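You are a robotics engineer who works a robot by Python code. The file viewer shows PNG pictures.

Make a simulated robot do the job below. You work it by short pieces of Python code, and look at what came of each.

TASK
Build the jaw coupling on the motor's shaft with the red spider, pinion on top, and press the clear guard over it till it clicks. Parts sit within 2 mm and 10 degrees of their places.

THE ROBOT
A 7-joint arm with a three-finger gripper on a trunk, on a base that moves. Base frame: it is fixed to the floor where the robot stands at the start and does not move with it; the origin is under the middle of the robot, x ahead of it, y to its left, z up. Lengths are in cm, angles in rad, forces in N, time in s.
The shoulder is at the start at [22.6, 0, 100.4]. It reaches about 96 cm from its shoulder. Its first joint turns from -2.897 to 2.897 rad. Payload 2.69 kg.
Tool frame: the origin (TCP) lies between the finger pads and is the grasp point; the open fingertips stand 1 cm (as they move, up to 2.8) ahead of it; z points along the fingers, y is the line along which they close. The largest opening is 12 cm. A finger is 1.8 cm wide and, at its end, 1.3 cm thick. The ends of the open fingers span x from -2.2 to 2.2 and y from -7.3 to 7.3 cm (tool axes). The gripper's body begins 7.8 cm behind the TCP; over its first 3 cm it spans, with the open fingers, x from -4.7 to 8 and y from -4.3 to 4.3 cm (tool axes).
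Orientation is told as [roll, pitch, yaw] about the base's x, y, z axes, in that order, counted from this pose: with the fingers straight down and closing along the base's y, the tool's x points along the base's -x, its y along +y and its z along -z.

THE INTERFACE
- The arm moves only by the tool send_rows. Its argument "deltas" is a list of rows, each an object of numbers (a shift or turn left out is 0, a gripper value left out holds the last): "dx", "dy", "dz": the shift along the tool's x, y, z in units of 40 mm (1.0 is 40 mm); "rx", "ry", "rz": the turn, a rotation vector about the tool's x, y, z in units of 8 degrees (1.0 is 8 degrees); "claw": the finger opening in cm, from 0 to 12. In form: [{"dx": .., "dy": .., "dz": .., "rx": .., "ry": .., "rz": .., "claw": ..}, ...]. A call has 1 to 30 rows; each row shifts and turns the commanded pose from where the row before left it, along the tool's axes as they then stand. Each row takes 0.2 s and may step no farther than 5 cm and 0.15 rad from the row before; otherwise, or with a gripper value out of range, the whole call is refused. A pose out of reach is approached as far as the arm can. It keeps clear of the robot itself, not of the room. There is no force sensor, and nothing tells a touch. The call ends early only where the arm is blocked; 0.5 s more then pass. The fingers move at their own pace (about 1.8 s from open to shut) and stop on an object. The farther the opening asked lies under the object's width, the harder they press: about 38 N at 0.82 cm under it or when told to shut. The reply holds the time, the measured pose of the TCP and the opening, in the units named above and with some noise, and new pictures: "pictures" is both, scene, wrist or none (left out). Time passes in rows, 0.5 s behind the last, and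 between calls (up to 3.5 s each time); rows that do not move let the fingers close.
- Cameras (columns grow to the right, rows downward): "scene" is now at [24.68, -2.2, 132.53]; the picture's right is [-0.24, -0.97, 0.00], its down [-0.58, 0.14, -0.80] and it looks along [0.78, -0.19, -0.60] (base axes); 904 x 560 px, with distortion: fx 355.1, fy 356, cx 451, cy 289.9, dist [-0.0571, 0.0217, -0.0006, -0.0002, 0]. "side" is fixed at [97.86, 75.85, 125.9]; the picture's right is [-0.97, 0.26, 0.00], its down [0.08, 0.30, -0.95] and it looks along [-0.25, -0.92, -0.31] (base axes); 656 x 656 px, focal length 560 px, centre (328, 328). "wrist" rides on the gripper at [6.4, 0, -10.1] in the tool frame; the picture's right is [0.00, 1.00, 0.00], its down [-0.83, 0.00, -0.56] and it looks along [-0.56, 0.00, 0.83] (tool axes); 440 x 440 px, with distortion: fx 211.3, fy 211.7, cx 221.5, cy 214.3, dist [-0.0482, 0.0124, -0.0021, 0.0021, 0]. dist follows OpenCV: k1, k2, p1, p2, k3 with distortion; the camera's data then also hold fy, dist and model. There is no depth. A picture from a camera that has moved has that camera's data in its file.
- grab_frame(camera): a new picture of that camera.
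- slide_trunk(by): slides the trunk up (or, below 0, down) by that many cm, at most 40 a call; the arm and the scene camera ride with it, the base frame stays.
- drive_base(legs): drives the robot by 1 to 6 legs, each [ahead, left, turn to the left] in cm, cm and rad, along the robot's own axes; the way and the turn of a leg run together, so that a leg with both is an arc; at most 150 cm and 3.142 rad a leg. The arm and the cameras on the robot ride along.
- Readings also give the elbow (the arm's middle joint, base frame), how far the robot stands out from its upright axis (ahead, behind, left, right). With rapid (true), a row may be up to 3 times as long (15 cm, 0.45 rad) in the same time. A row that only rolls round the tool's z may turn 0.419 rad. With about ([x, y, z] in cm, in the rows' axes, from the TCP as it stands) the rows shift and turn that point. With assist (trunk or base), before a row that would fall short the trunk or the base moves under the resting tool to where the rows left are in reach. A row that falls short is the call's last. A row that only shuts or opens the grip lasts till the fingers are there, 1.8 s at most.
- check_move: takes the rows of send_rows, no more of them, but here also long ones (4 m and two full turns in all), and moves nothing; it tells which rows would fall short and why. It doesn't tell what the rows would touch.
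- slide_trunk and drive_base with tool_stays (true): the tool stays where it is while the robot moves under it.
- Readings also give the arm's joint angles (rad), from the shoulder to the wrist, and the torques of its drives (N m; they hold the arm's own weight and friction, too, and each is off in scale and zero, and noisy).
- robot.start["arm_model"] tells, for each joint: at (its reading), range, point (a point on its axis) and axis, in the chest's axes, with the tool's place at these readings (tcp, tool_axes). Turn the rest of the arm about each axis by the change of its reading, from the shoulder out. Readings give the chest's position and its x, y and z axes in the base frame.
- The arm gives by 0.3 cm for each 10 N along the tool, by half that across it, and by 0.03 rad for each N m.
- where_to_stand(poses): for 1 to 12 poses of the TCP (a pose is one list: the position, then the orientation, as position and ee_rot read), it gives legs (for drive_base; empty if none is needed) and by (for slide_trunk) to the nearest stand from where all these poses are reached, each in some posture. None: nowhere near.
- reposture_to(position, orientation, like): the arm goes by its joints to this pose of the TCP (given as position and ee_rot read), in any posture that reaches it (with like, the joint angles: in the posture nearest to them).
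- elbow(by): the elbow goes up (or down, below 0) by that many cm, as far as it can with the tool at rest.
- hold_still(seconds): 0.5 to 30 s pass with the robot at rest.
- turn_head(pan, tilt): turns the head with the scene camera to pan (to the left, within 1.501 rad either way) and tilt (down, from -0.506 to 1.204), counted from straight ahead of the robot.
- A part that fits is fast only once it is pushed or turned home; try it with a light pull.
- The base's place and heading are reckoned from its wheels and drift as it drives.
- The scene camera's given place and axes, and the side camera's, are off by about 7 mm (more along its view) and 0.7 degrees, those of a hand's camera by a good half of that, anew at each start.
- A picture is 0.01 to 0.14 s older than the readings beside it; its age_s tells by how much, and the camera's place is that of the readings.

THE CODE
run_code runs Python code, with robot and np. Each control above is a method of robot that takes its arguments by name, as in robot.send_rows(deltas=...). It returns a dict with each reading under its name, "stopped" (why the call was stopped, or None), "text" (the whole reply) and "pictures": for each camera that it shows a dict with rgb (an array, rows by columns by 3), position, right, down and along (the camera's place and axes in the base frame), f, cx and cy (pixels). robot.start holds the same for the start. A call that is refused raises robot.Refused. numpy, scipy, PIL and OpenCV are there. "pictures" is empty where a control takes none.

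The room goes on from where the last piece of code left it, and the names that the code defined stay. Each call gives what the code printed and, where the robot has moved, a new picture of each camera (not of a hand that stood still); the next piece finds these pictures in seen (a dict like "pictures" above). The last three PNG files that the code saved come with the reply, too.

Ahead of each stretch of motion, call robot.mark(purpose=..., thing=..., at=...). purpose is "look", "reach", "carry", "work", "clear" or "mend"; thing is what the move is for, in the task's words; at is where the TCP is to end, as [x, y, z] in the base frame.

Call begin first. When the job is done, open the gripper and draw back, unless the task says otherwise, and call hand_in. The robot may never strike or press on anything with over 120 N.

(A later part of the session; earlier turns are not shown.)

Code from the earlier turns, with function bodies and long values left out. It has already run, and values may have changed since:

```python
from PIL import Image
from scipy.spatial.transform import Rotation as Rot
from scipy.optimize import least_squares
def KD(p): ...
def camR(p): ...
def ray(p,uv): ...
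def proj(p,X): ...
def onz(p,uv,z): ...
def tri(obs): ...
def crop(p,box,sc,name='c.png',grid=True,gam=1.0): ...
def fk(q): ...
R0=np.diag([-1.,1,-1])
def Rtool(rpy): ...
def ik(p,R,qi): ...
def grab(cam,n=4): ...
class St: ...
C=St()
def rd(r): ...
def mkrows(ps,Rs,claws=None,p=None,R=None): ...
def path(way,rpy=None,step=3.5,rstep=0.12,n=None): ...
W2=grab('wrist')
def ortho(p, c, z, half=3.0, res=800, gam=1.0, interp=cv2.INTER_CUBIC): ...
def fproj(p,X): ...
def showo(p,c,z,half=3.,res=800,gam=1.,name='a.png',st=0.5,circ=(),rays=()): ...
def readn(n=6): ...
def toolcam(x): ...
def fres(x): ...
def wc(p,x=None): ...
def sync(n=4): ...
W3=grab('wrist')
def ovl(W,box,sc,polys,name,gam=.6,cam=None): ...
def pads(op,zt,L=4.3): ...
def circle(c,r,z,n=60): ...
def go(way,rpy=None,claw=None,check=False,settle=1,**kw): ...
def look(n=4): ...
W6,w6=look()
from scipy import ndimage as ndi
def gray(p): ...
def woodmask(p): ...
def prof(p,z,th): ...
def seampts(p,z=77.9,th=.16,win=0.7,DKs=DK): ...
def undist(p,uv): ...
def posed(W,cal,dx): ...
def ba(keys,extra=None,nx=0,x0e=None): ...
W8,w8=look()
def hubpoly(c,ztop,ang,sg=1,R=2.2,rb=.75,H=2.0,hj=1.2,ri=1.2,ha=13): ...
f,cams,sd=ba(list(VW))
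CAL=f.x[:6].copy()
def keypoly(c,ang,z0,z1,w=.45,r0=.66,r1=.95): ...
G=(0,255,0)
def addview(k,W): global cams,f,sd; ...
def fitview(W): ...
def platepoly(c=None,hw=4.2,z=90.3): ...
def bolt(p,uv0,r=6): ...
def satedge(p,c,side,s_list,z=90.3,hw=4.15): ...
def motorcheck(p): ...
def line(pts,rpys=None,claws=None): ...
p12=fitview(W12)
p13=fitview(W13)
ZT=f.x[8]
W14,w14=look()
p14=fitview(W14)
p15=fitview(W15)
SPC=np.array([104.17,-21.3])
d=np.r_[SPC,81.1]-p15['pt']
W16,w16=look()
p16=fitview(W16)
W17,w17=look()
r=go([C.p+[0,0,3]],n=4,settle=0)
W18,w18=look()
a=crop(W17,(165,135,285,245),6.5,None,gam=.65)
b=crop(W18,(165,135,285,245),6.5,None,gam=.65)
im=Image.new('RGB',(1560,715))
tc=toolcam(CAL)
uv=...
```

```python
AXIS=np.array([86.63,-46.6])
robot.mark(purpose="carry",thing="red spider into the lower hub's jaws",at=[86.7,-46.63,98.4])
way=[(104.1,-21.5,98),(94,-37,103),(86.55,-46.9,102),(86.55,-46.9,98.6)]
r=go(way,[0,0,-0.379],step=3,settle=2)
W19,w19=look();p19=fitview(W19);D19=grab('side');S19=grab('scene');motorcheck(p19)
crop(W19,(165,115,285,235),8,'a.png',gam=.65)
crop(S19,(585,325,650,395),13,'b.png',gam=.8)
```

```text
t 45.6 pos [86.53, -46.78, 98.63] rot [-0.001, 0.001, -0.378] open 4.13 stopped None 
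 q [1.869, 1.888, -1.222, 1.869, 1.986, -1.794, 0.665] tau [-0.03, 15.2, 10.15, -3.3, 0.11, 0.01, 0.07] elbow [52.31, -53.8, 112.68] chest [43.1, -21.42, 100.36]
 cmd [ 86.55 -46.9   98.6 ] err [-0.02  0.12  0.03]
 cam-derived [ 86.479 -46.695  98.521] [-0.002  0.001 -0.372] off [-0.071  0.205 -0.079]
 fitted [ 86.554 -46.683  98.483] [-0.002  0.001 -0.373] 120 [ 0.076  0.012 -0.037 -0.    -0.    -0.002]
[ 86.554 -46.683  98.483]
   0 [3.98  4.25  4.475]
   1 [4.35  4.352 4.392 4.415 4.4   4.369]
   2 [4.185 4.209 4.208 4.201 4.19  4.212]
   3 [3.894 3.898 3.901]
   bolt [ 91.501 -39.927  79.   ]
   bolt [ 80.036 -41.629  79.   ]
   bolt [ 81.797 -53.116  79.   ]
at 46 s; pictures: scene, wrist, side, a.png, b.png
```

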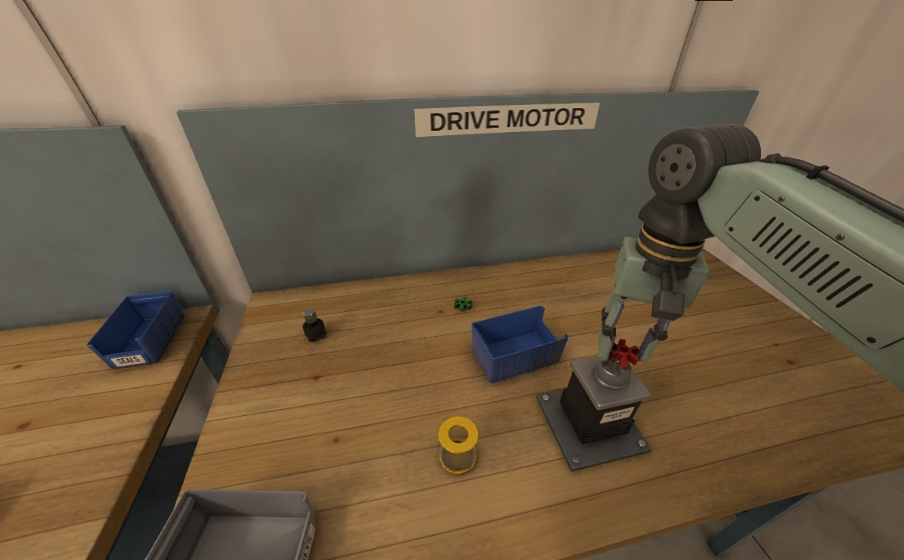

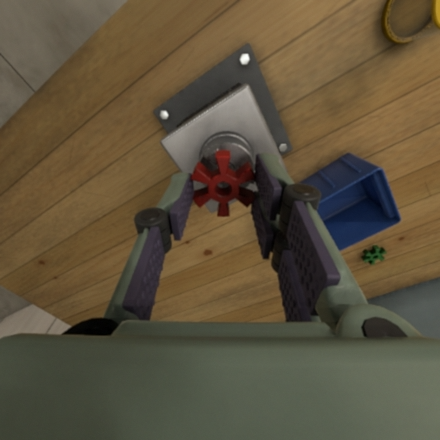

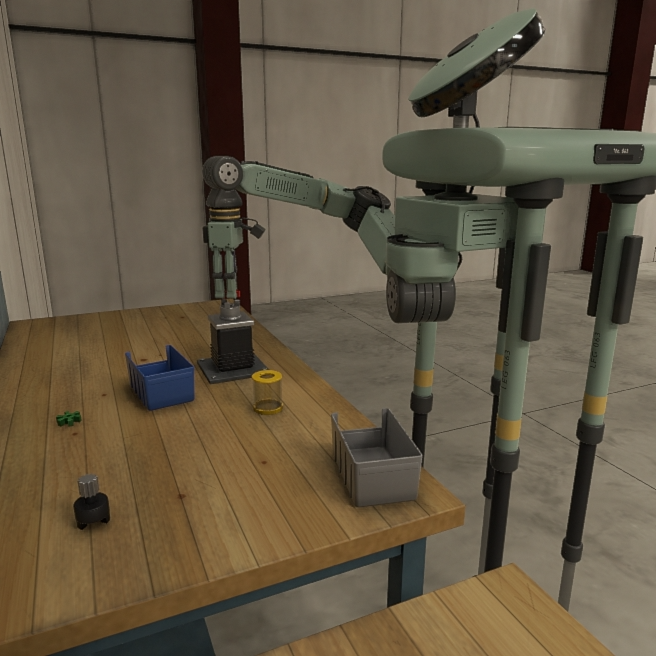

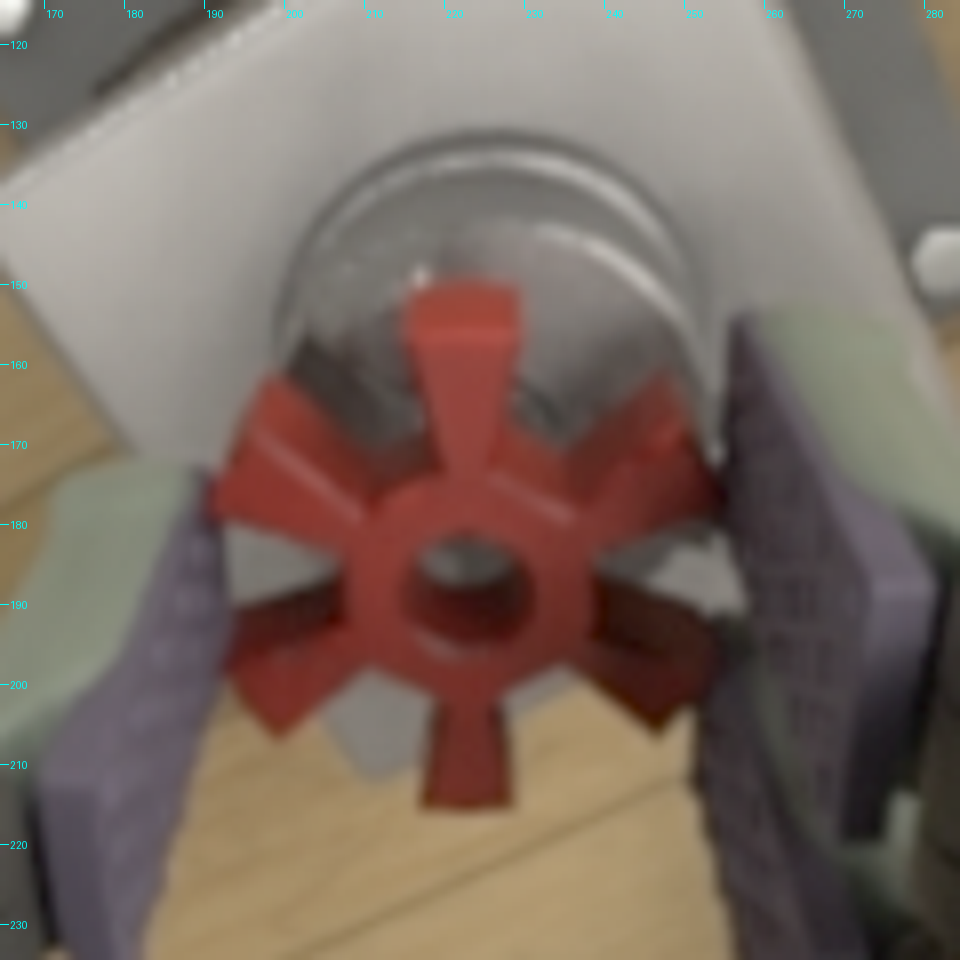

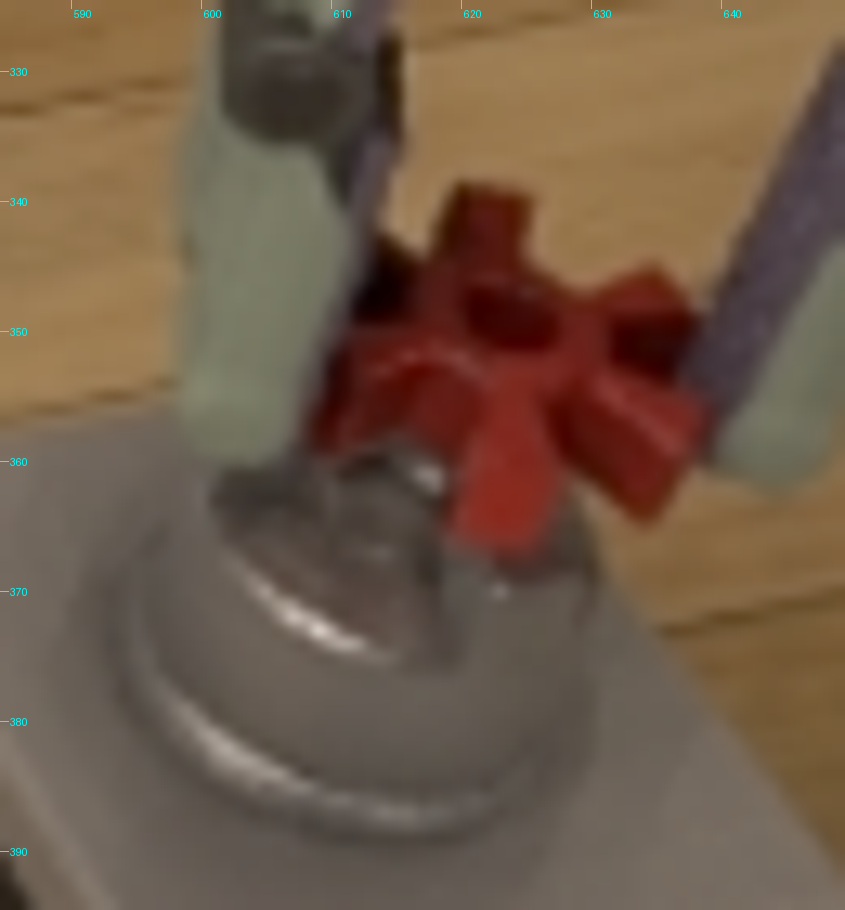

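```python
def ringfit(p,c,z,r,angs,sign=1,win=.28,fixr=None,show=False):
    g=ndi.gaussian_filter(gray(p),.4);c=np.array(c[:2],float)
    for it in range(3):
        pts=[];dd=np.linspace(-win,win,41)
        for a in np.radians(angs):
            aa=a+np.linspace(-.04,.04,3);X=np.stack([c[0]+(r+dd)[:,None]*np.cos(aa),c[1]+(r+dd)[:,None]*np.sin(aa),np.full((41,3),z)],-1).reshape(-1,3)
            I=sign*ndi.map_coordinates(g,fproj(p,X).T[::-1],order=3).reshape(41,3).mean(1);I=I-np.linspace(I[0],I[-1],41)*.5;i=I.argmax()
            if i<3 or i>37: continue
            k=np.polyfit(dd[i-2:i+3],I[i-2:i+3],2);x=-k[1]/2/k[0];pts.append(c+(r+x)*np.array([np.cos(a),np.sin(a)]))
        pts=np.array(pts)
        g_=least_squares(lambda x:np.r_[np.linalg.norm(pts-x[:2],axis=1)-x[2],(x[2]-fixr)*30 if fixr else 0],np.r_[c,r],loss='soft_l1',f_scale=.03)
        c=g_.x[:2];r=g_.x[2]
    return g_.x,len(pts),round(float(np.median(np.abs(g_.fun))),3)
for nm,p in (('12',p12),('13',p13),('14',p14),('19',p19)):
    yw=np.degrees(Rot.from_matrix(p['Rt']@R0).as_euler('xyz')[2])
    x,n,e=ringfit(p,AXIS,90.78,2.3,yw+180+np.arange(-60,61,4));print(nm,'boss',x,n,e,'rel',x[:2]-p['pt'][:2])
    x,n,e=ringfit(p,AXIS,90.78,2.3,yw+180+np.arange(-60,61,4),fixr=2.3);print(nm,'boss',x,n,e,'rel',x[:2]-p['pt'][:2])
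    x,n,e=ringfit(p,AXIS,92.97,2.15,np.arange(88,150,3),fixr=2.15);print(nm,'hub',x,n,e,'rel',x[:2]-p['pt'][:2])
ovl(W19,(175,122,275,222),9,hubpoly(AXIS+[0,.12],93.0,68.4,hj=1.25,H=2.17,R=2.18)+[(circle(AXIS+[0,.12],2.36,90.4),G)],'a.png',cam=p19)
```

```text
12 boss [ 86.604 -46.482   2.208] 25 0.005 rel [-0.029  0.102]
12 boss [ 86.682 -46.549   2.3  ] 26 0.011 rel [0.049 0.036]
12 hub [ 86.746 -46.683   2.15 ] 21 0.004 rel [ 0.113 -0.098]
13 boss [ 86.629 -46.631   2.187] 28 0.014 rel [-0.059  0.065]
13 boss [ 86.708 -46.736   2.3  ] 29 0.017 rel [ 0.02 -0.04]
13 hub [ 86.706 -46.705   2.15 ] 21 0.002 rel [ 0.018 -0.01 ]
14 boss [ 86.661 -46.616   2.241] 28 0.012 rel [0.003 0.135]
14 boss [ 86.711 -46.662   2.3  ] 27 0.013 rel [0.053 0.088]
14 hub [ 86.692 -46.647   2.15 ] 21 0.002 rel [0.035 0.104]
19 boss [ 86.717 -46.493   2.297] 24 0.007 rel [0.162 0.19 ]
19 boss [ 86.719 -46.496   2.3  ] 23 0.006 rel [0.165 0.188]
19 hub [ 86.718 -46.429   2.15 ] 21 0.01 rel [0.164 0.254]
at 46 s; pictures: a.png
```

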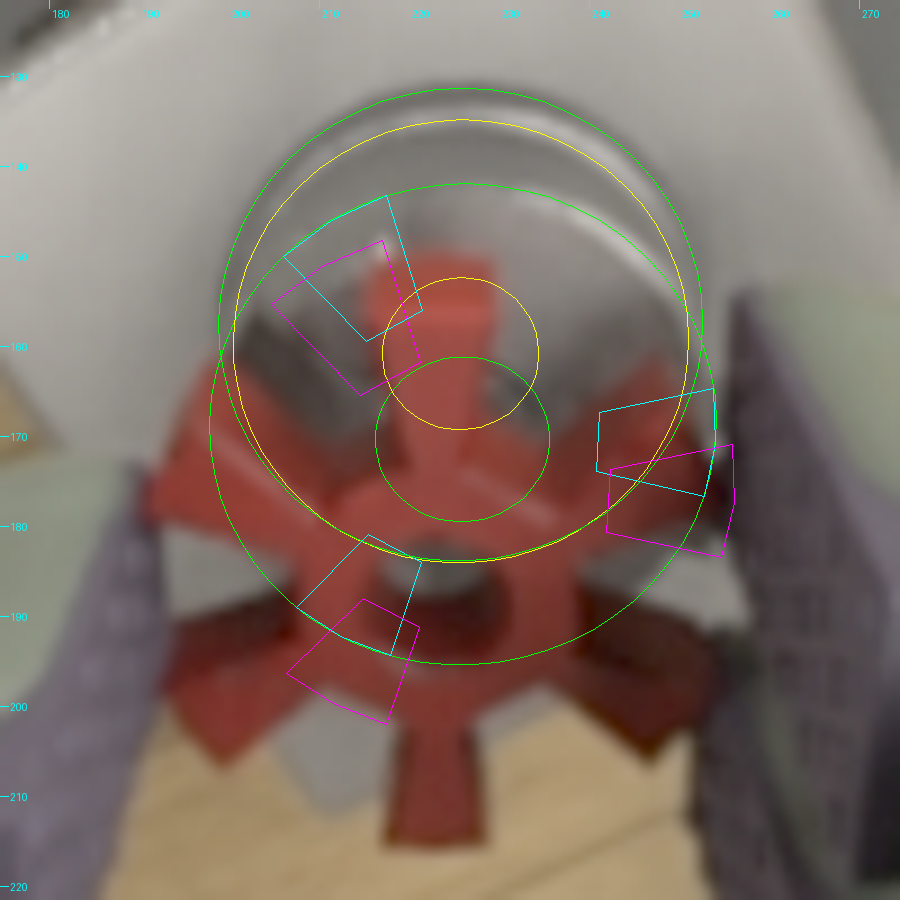

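```python
r=go([C.p+[.22,.2,-.55]],n=2,settle=2)
W20,w20=look();p20=fitview(W20)
def hubrel(p):
    yw=np.degrees(Rot.from_matrix(p['Rt']@R0).as_euler('xyz')[2])
    x,n,e=ringfit(p,AXIS+[.07,.05],90.78,2.3,yw+180+np.arange(-56,57,4),fixr=2.3);print('boss',x,n,e,'rel',x[:2]-p['pt'][:2])
    y,n,e=ringfit(p,x,92.97,2.15,np.arange(97,146,3),fixr=2.15);print('hub',y,n,e,'rel',y[:2]-p['pt'][:2])
    return x
x=hubrel(p20)
crop(W20,(165,115,285,235),8,'a.png',gam=.65)
```

```text
t 46.5 pos [86.86, -46.65, 98.04] rot [-0.001, 0.001, -0.38] open 4.13 stopped None 
 q [1.862, 1.881, -1.229, 1.876, 1.979, -1.787, 0.675] tau [0.19, 14.52, 10.28, -3.13, 0.06, -0.01, 0.03] elbow [52.28, -53.66, 112.57] chest [43.1, -21.43, 100.36]
 cmd [ 86.77 -46.7   98.05] err [ 0.09  0.05 -0.01]
 cam-derived [ 86.798 -46.578  98.087] [-0.001  0.004 -0.373] off [0.028 0.122 0.037]
 fitted [ 86.866 -46.567  98.041] [-0.001  0.002 -0.374] 93 [ 0.068  0.011 -0.046 -0.    -0.001 -0.   ]
boss [ 86.763 -46.659   2.3  ] 23 0.007 rel [-0.104 -0.092]
hub [ 86.735 -46.63    2.15 ] 17 0.004 rel [-0.131 -0.063]
at 47 s; pictures: scene, wrist, side, a.png
```

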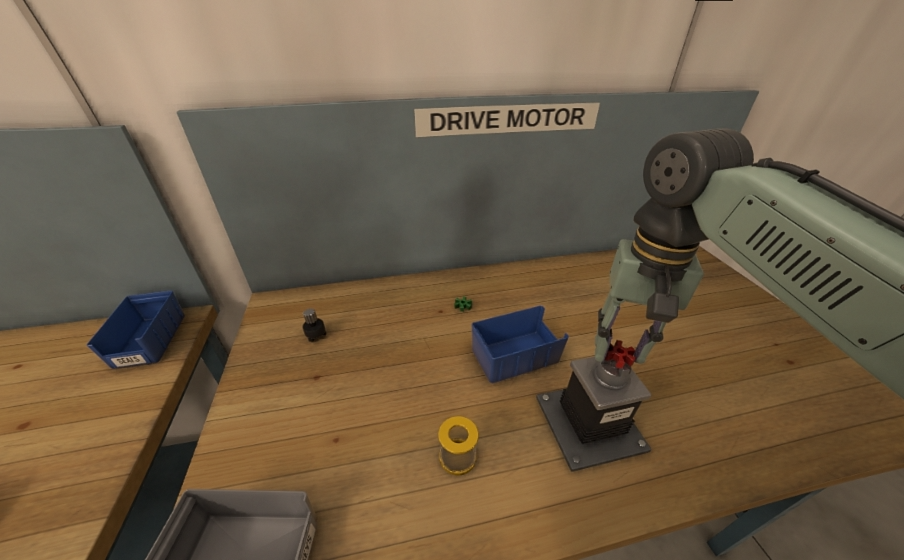

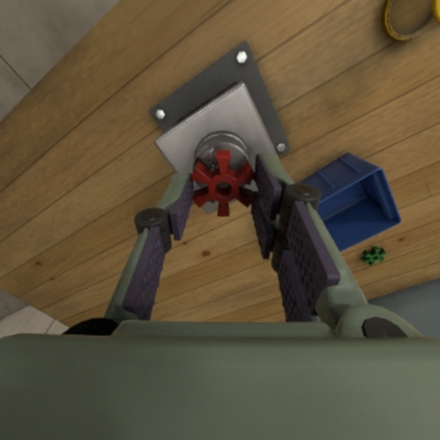

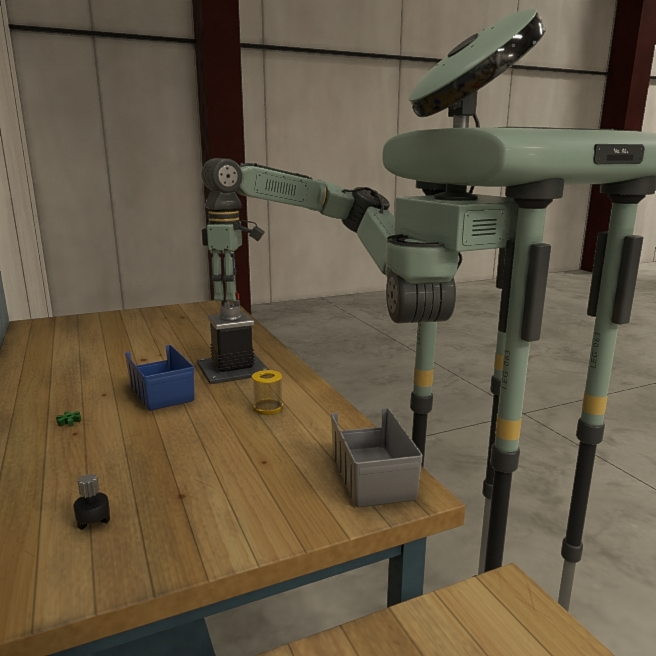

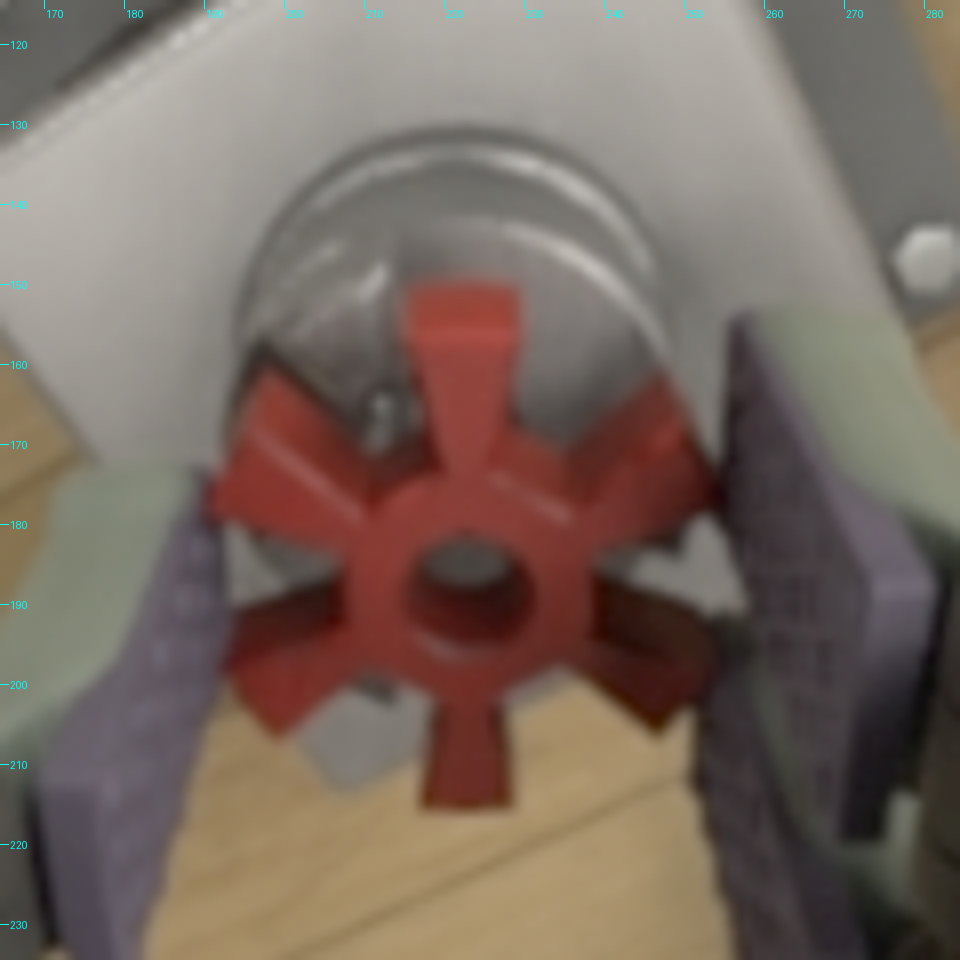

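```python
robot.mark(purpose="work",thing="set the red spider between the lower hub's jaws",at=[86.78,-46.65,97.1])
b=C.p+[-.04,-.07,0]
r=line([b+[0,0,-z] for z in(.1,.3,.55,.8,.95,.95)])
W21,w21=look();p21=fitview(W21);x=hubrel(p21);S21=grab('scene');D21=grab('side')
crop(W21,(165,115,285,235),8,'a.png',gam=.65)
a=crop(S21,(585,325,650,395),11,None,gam=.8);b=crop(D21,(205,280,255,328),16,None,gam=.8)
im=Image.new('RGB',(1515,770));im.paste(a,(0,0));im.paste(b,(715,0));im.save('b.png')
```

```text
t 47.8 pos [86.71, -46.53, 97.19] rot [0.0, 0.001, -0.38] open 4.13 stopped None 
 q [1.868, 1.874, -1.248, 1.892, 1.969, -1.766, 0.677] tau [0.62, 14.12, 9.41, -2.4, 0.06, -0.09, 0.01] elbow [52.46, -53.52, 112.39] chest [43.01, -21.42, 100.57]
 cmd [ 86.73 -46.77  97.1 ] err [-0.02  0.24  0.09]
 cam-derived [ 86.896 -46.477  97.207] [ 0.     0.002 -0.374] off [0.166 0.293 0.107]
 fitted [ 86.872 -46.481  97.2  ] [-0.002  0.002 -0.374] 124 [-0.023 -0.004 -0.007 -0.002  0.    -0.   ]
boss [ 86.762 -46.564   2.3  ] 27 0.008 rel [-0.111 -0.082]
hub [ 86.782 -46.486   2.15 ] 17 0.014 rel [-0.091 -0.005]
at 48 s; pictures: scene, wrist, side, a.png, b.png
```

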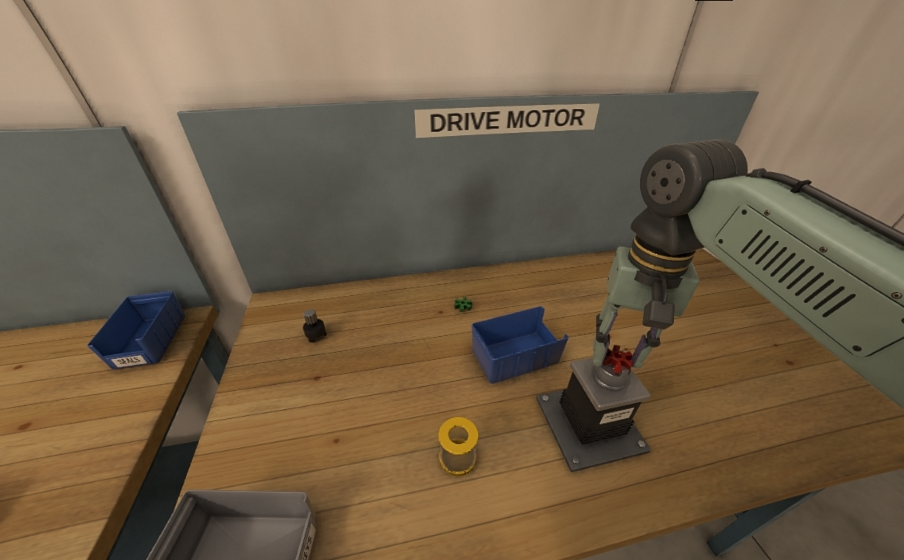

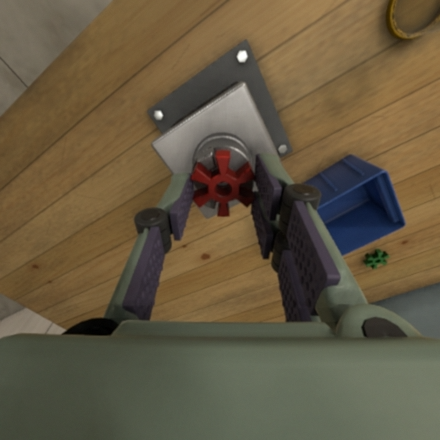

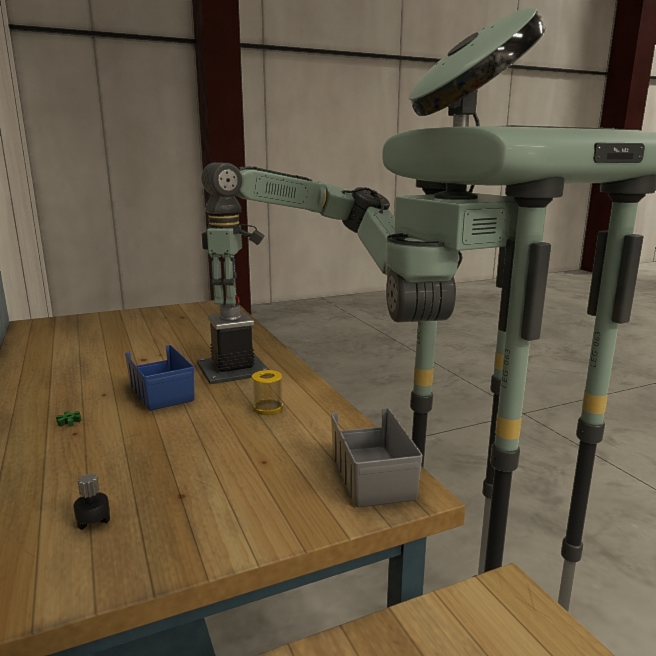

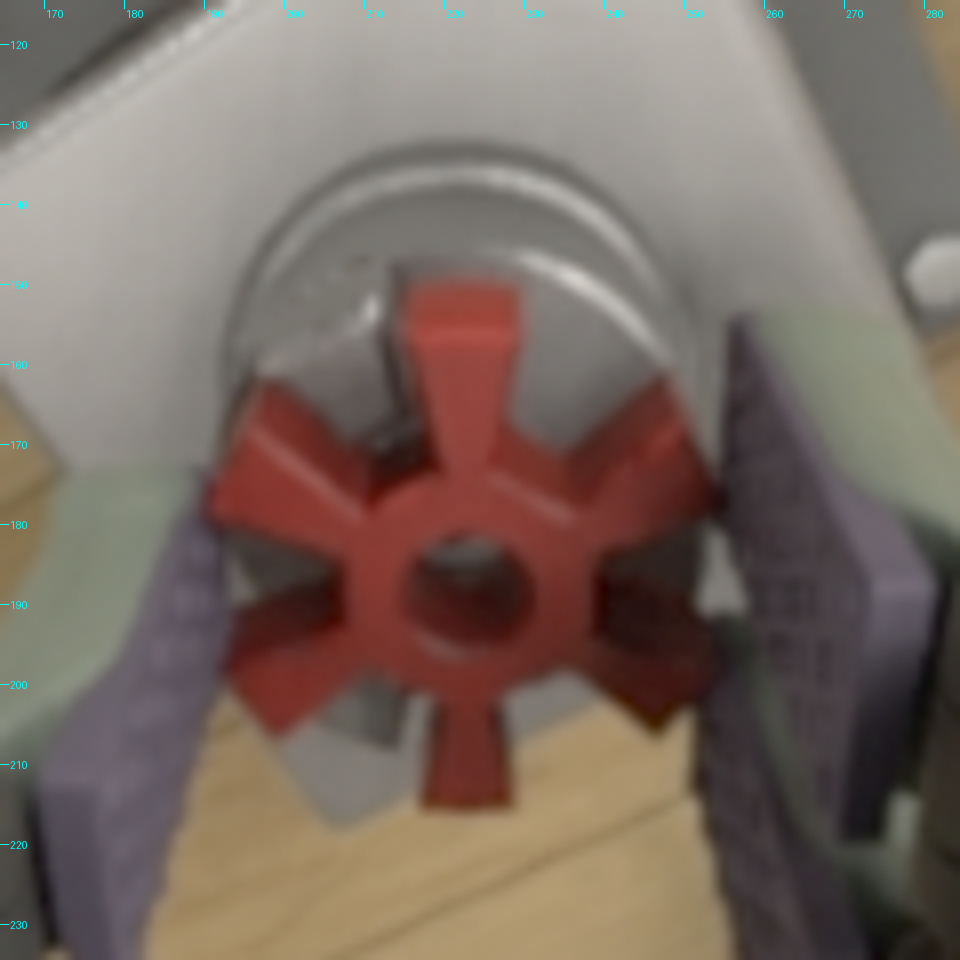

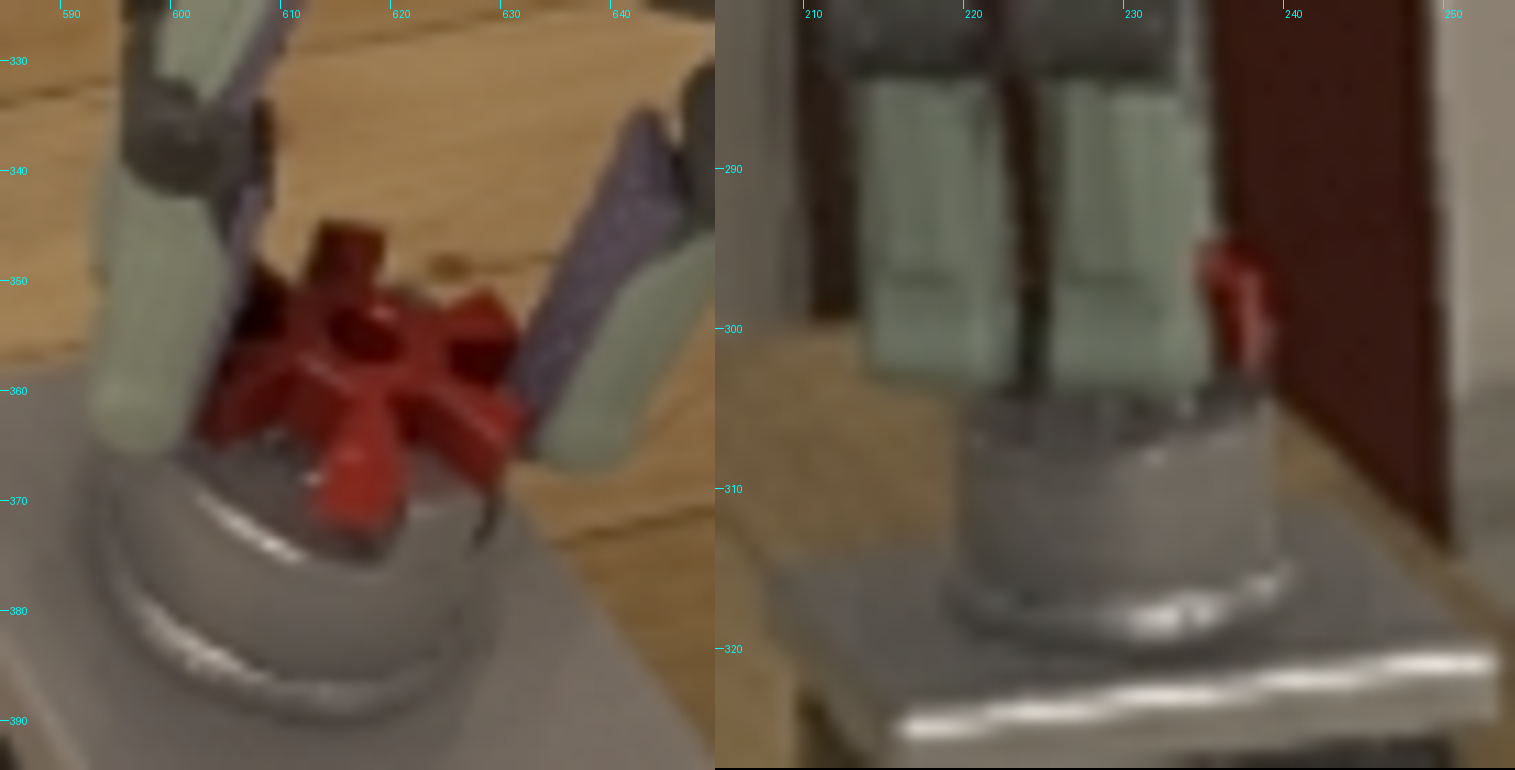

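```python
b=C.p.copy()
r=line([b+[0,0,-z] for z in(.2,.4,.6,.75,.75)])
W22,w22=look();p22=fitview(W22);x=hubrel(p22);S22=grab('scene');D22=grab('side')
crop(W22,(165,115,285,235),8,'a.png',gam=.65)
a=crop(S22,(585,325,650,395),11,None,gam=.8);b=crop(D22,(205,280,255,328),16,None,gam=.8)
im=Image.new('RGB',(1515,770));im.paste(a,(0,0));im.paste(b,(715,0));im.save('b.png')
```

```text
t 48.9 pos [86.78, -46.49, 96.98] rot [0.008, -0.002, -0.38] open 4.13 stopped None 
 q [1.869, 1.868, -1.248, 1.894, 1.967, -1.763, 0.675] tau [-0.05, 11.44, 4.19, -0.56, 0.11, -0.19, 0.05] elbow [52.2, -53.84, 112.33] chest [42.97, -21.41, 100.58]
 cmd [ 86.73 -46.77  96.35] err [0.05 0.28 0.63]
 cam-derived [ 86.768 -46.575  97.162] [ 0.007 -0.    -0.376] off [0.038 0.195 0.812]
 fitted [ 86.863 -46.56   97.082] [ 0.007 -0.002 -0.374] 73 [ 0.095  0.015 -0.081 -0.    -0.001  0.001]
boss [ 86.787 -46.655   2.3  ] 27 0.01 rel [-0.076 -0.095]
hub [ 86.825 -46.554   2.15 ] 17 0.018 rel [-0.038  0.005]
at 49 s; pictures: scene, wrist, side, a.png, b.png
```

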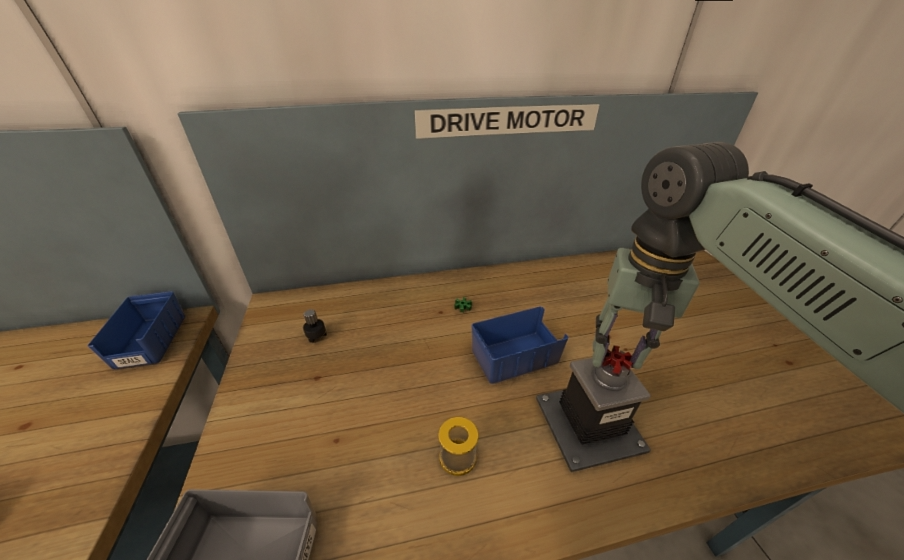

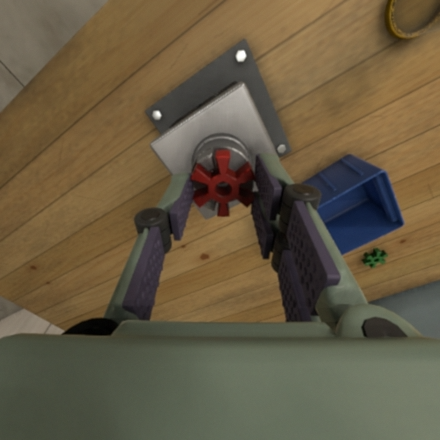

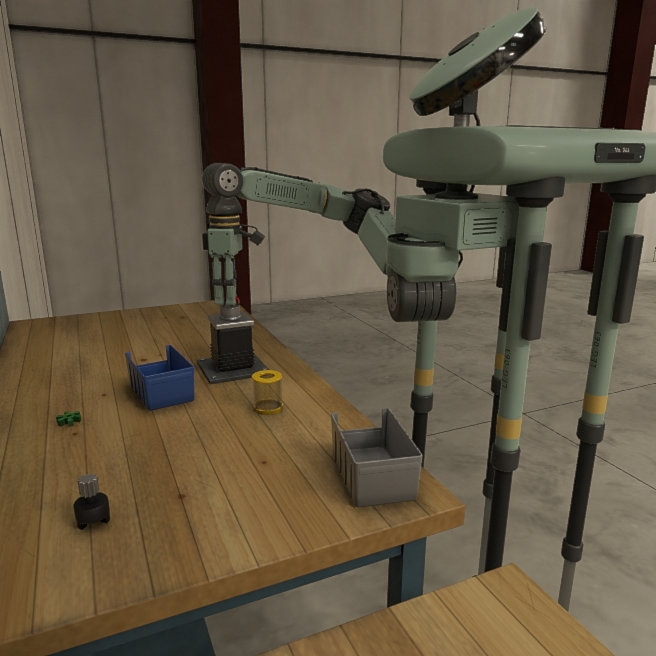

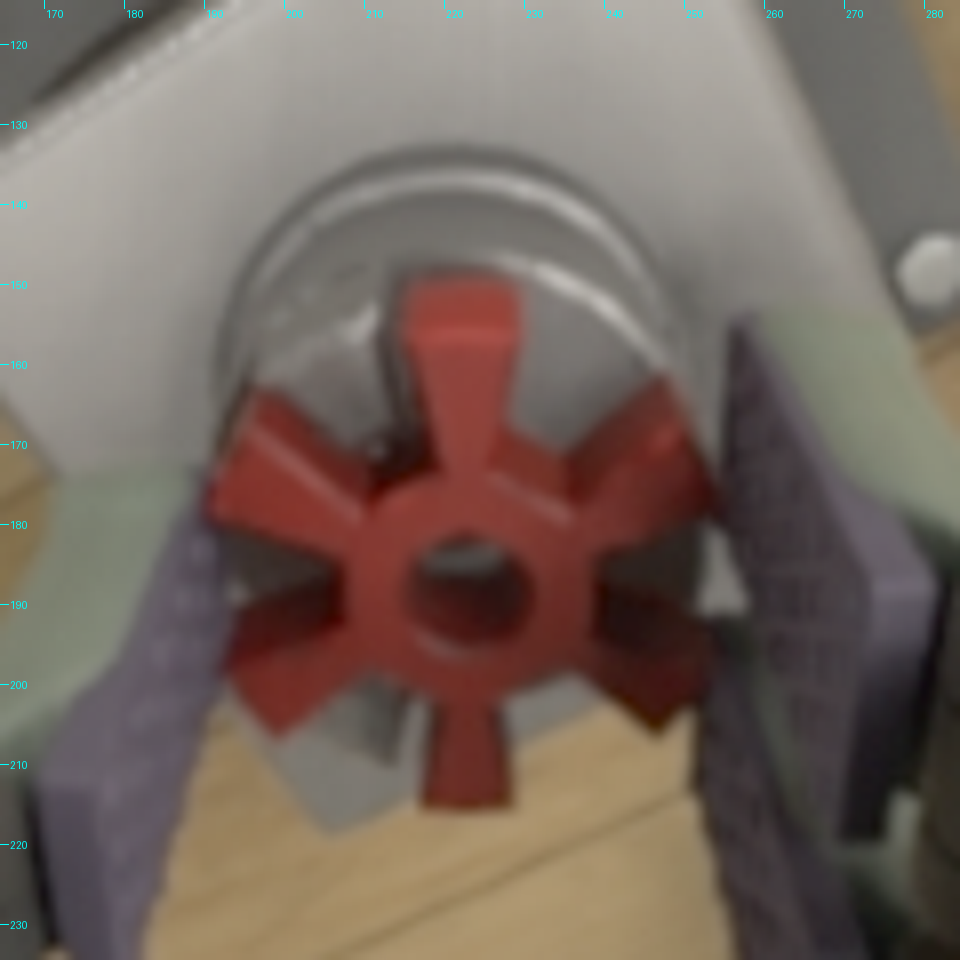

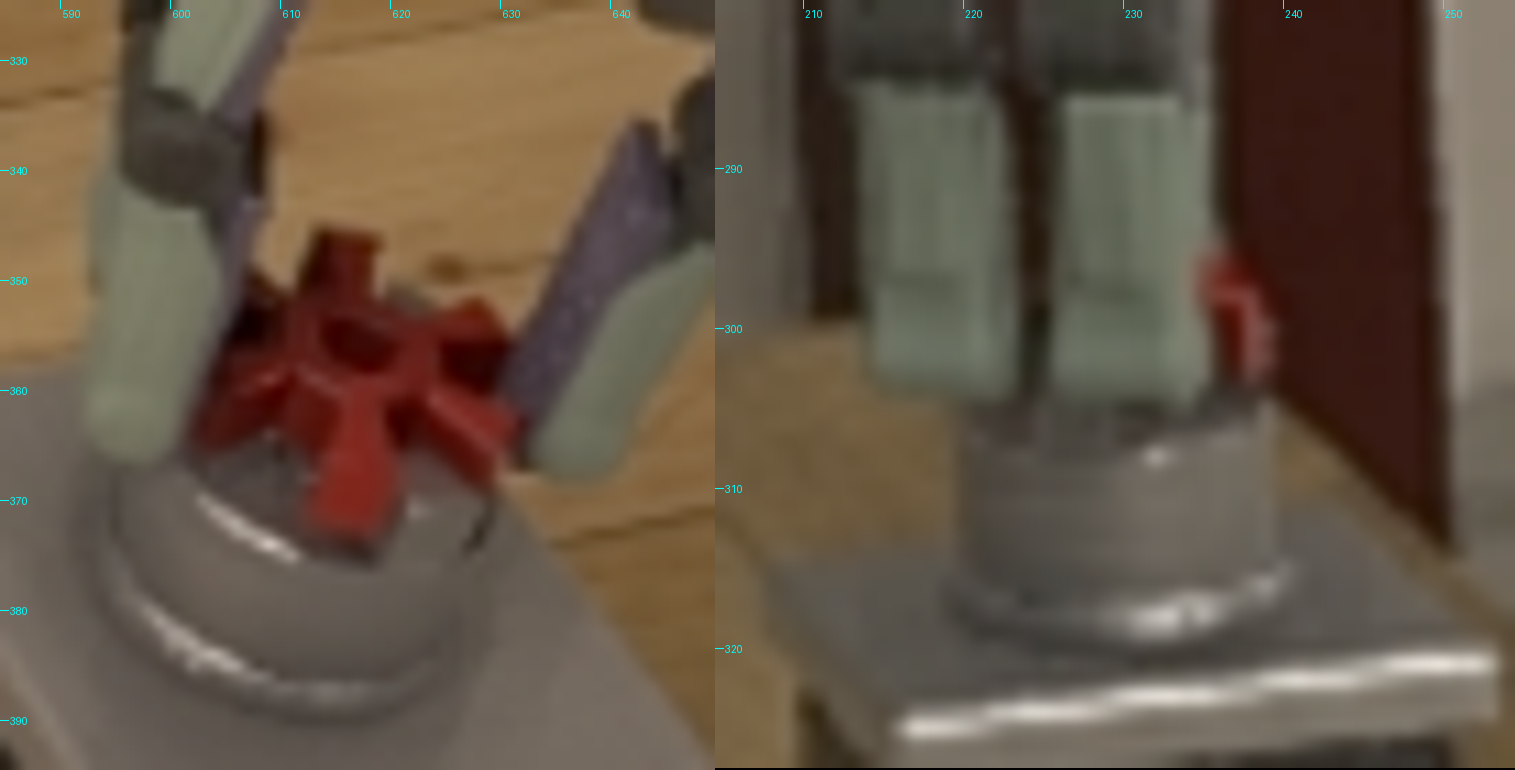

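```python
robot.mark(purpose="clear",thing="red spider",at=[86.78,-46.55,97.1])
b=C.p.copy()
r=line([b+[0,0,.5],b+[0,0,.72],b+[0,0,.72],b+[0,0,.72],b+[0,0,.72]],claws=[None,None,5.4,None,None])
W23,w23=look();p23=fitview(W23);S23=grab('scene');D23=grab('side')
crop(W23,(165,115,285,235),8,'a.png',gam=.65)
a=crop(S23,(585,325,650,395),11,None,gam=.8);b=crop(D23,(205,280,255,328),16,None,gam=.8)
im=Image.new('RGB',(1515,770));im.paste(a,(0,0));im.paste(b,(715,0));im.save('b.png')
```

```text
t 50.4 pos [86.87, -46.4, 96.92] rot [-0.001, 0.001, -0.38] open 5.4 stopped None 
 q [1.868, 1.869, -1.246, 1.897, 1.965, -1.766, 0.681] tau [-0.05, 15.44, 10.07, -3.08, 0.03, -0.01, 0.03] elbow [52.75, -53.75, 112.1] chest [43.03, -21.43, 100.55]
 cmd [ 86.73 -46.77  97.07] err [ 0.14  0.37 -0.15]
 cam-derived [ 86.841 -46.473  97.065] [ 0.     0.001 -0.373] off [ 0.111  0.297 -0.005]
 fitted [ 86.871 -46.469  97.066] [ 0.     0.    -0.374] 113 [ 0.031  0.005  0.001 -0.    -0.001 -0.001]
at 50 s; pictures: scene, wrist, side, a.png, b.png
```

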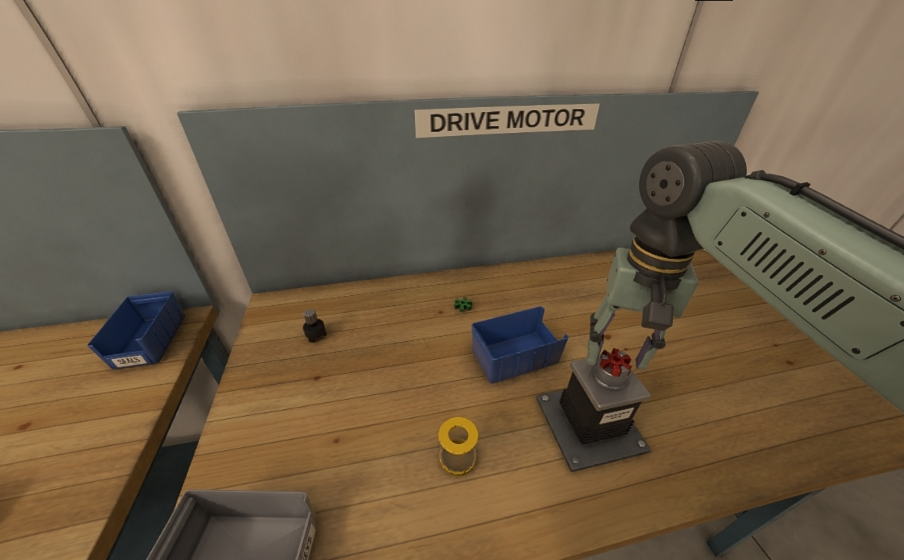

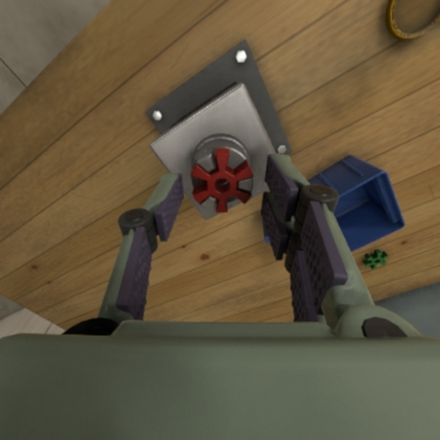

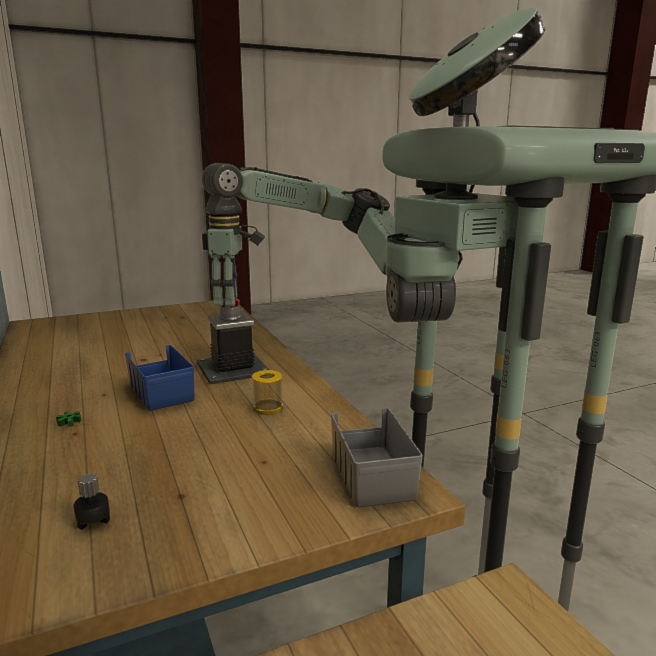

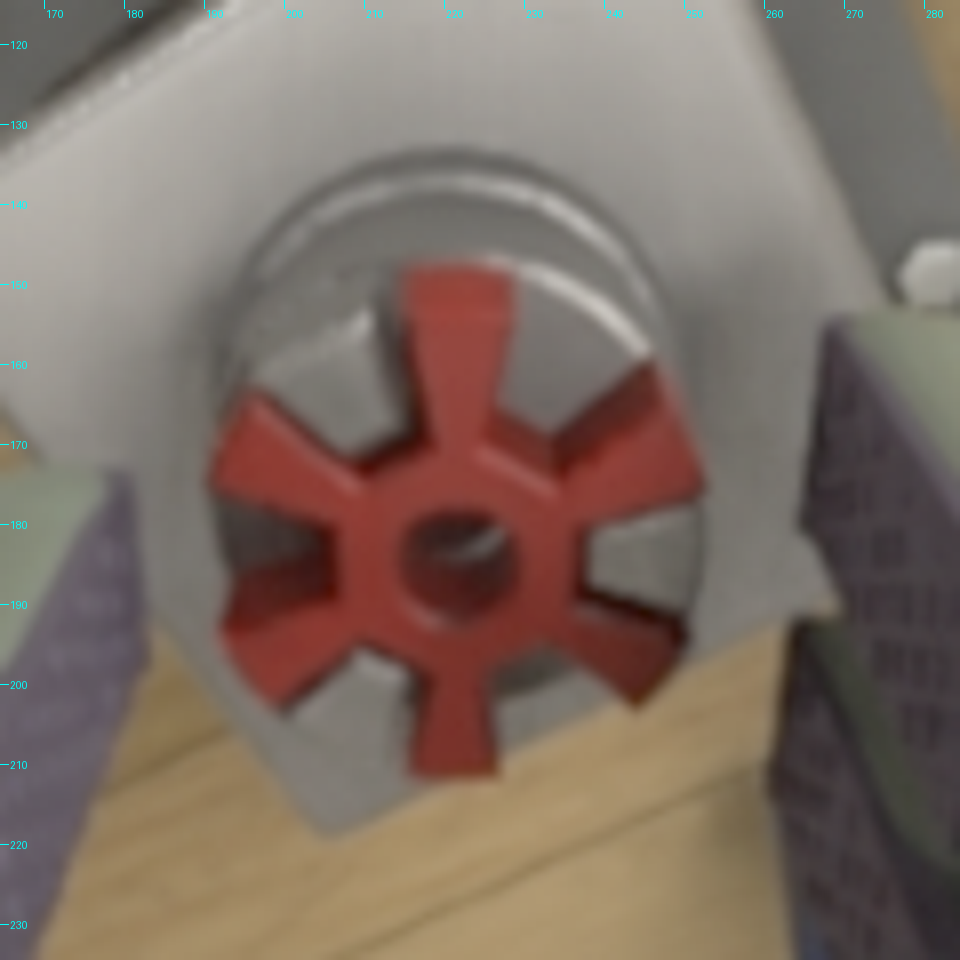

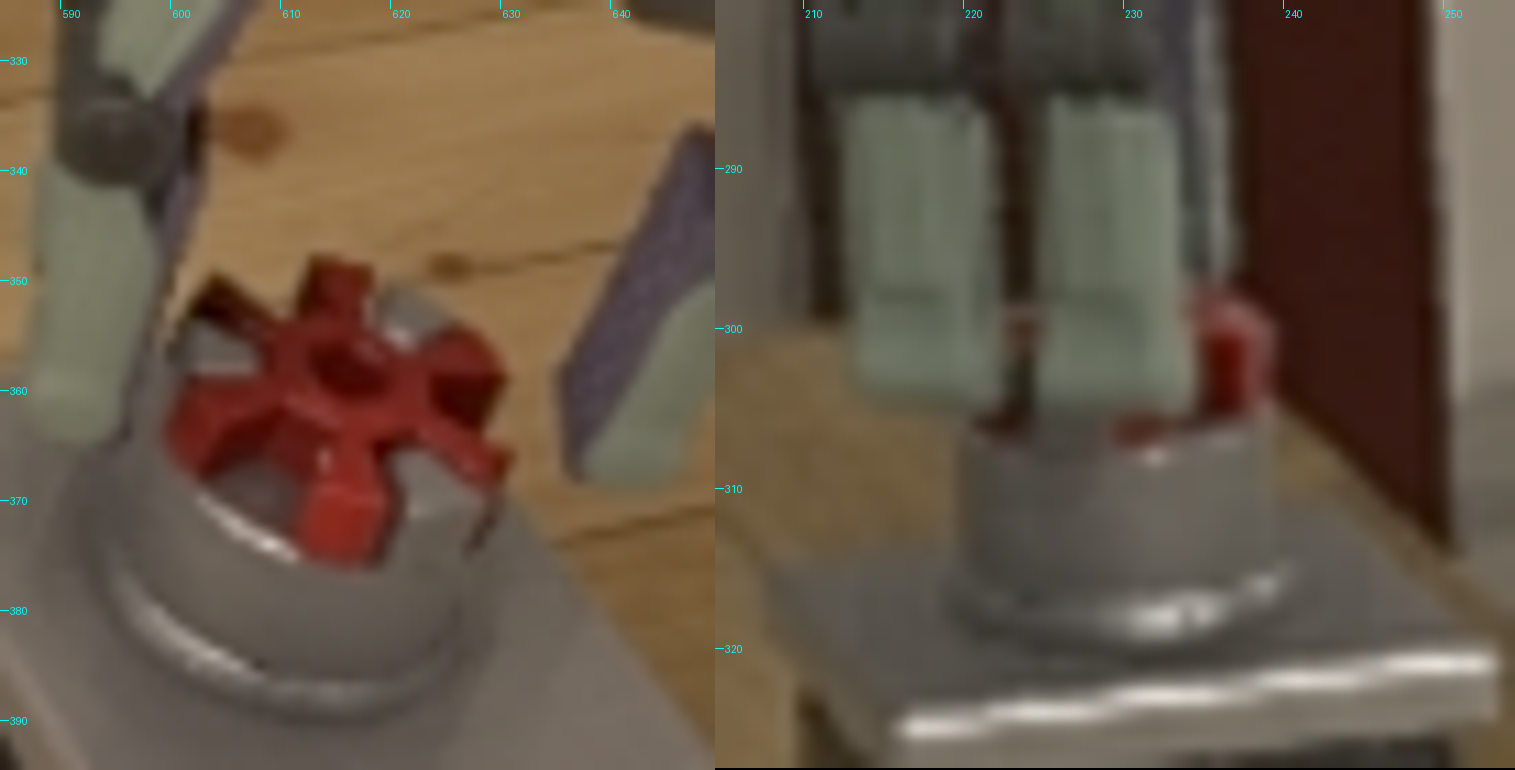

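```python
def uphub(c,zb,ang,sg=1,R=2.18,hj=1.2,H=2.2,ha=13,ri=1.2,zp0=4.2,zp1=6.2,rp=1.3):
    Y=(255,255,0);o=[(circle(c,R,zb+sg*hj),G),(circle(c,R,zb+sg*(hj+H)),G),(circle(c,rp,zb+sg*zp0),Y),(circle(c,rp,zb+sg*zp1),Y)]
    for k in range(3):
        a=np.radians(ang+120*k+np.array([-ha,0,ha,ha,-ha,-ha]));rr=np.array([R,R,R,ri,ri,R])
        o.append((np.stack([c[0]+rr*np.cos(a),c[1]+rr*np.sin(a),np.full(6,zb)],1),(255,0,255)))
    return o
print(tri([(cams['1'],(202.2,278)),(cams['2'],(212,281))]))
PC=np.array([112.0,5.4])
a=ovl(W2,(180,212,245,295),9,uphub(PC,ZT,166),None,cam=cams['2'],gam=.5)
b=ovl(W6,(177,245,242,328),9,uphub(PC,ZT,166),None,cam=cams['6'],gam=.5)
c=ovl(W3,(177,250,242,333),9,uphub(PC,ZT,166),None,cam=cams['3'],gam=.5)
im=Image.new('RGB',(1755,747));im.paste(a,(0,0));im.paste(b,(585,0));im.paste(c,(1170,0));im.save('a.png')
```

```text
(array([109.557,   5.018,  85.494]), [0.03, 0.03])
at 50 s; pictures: a.png
```

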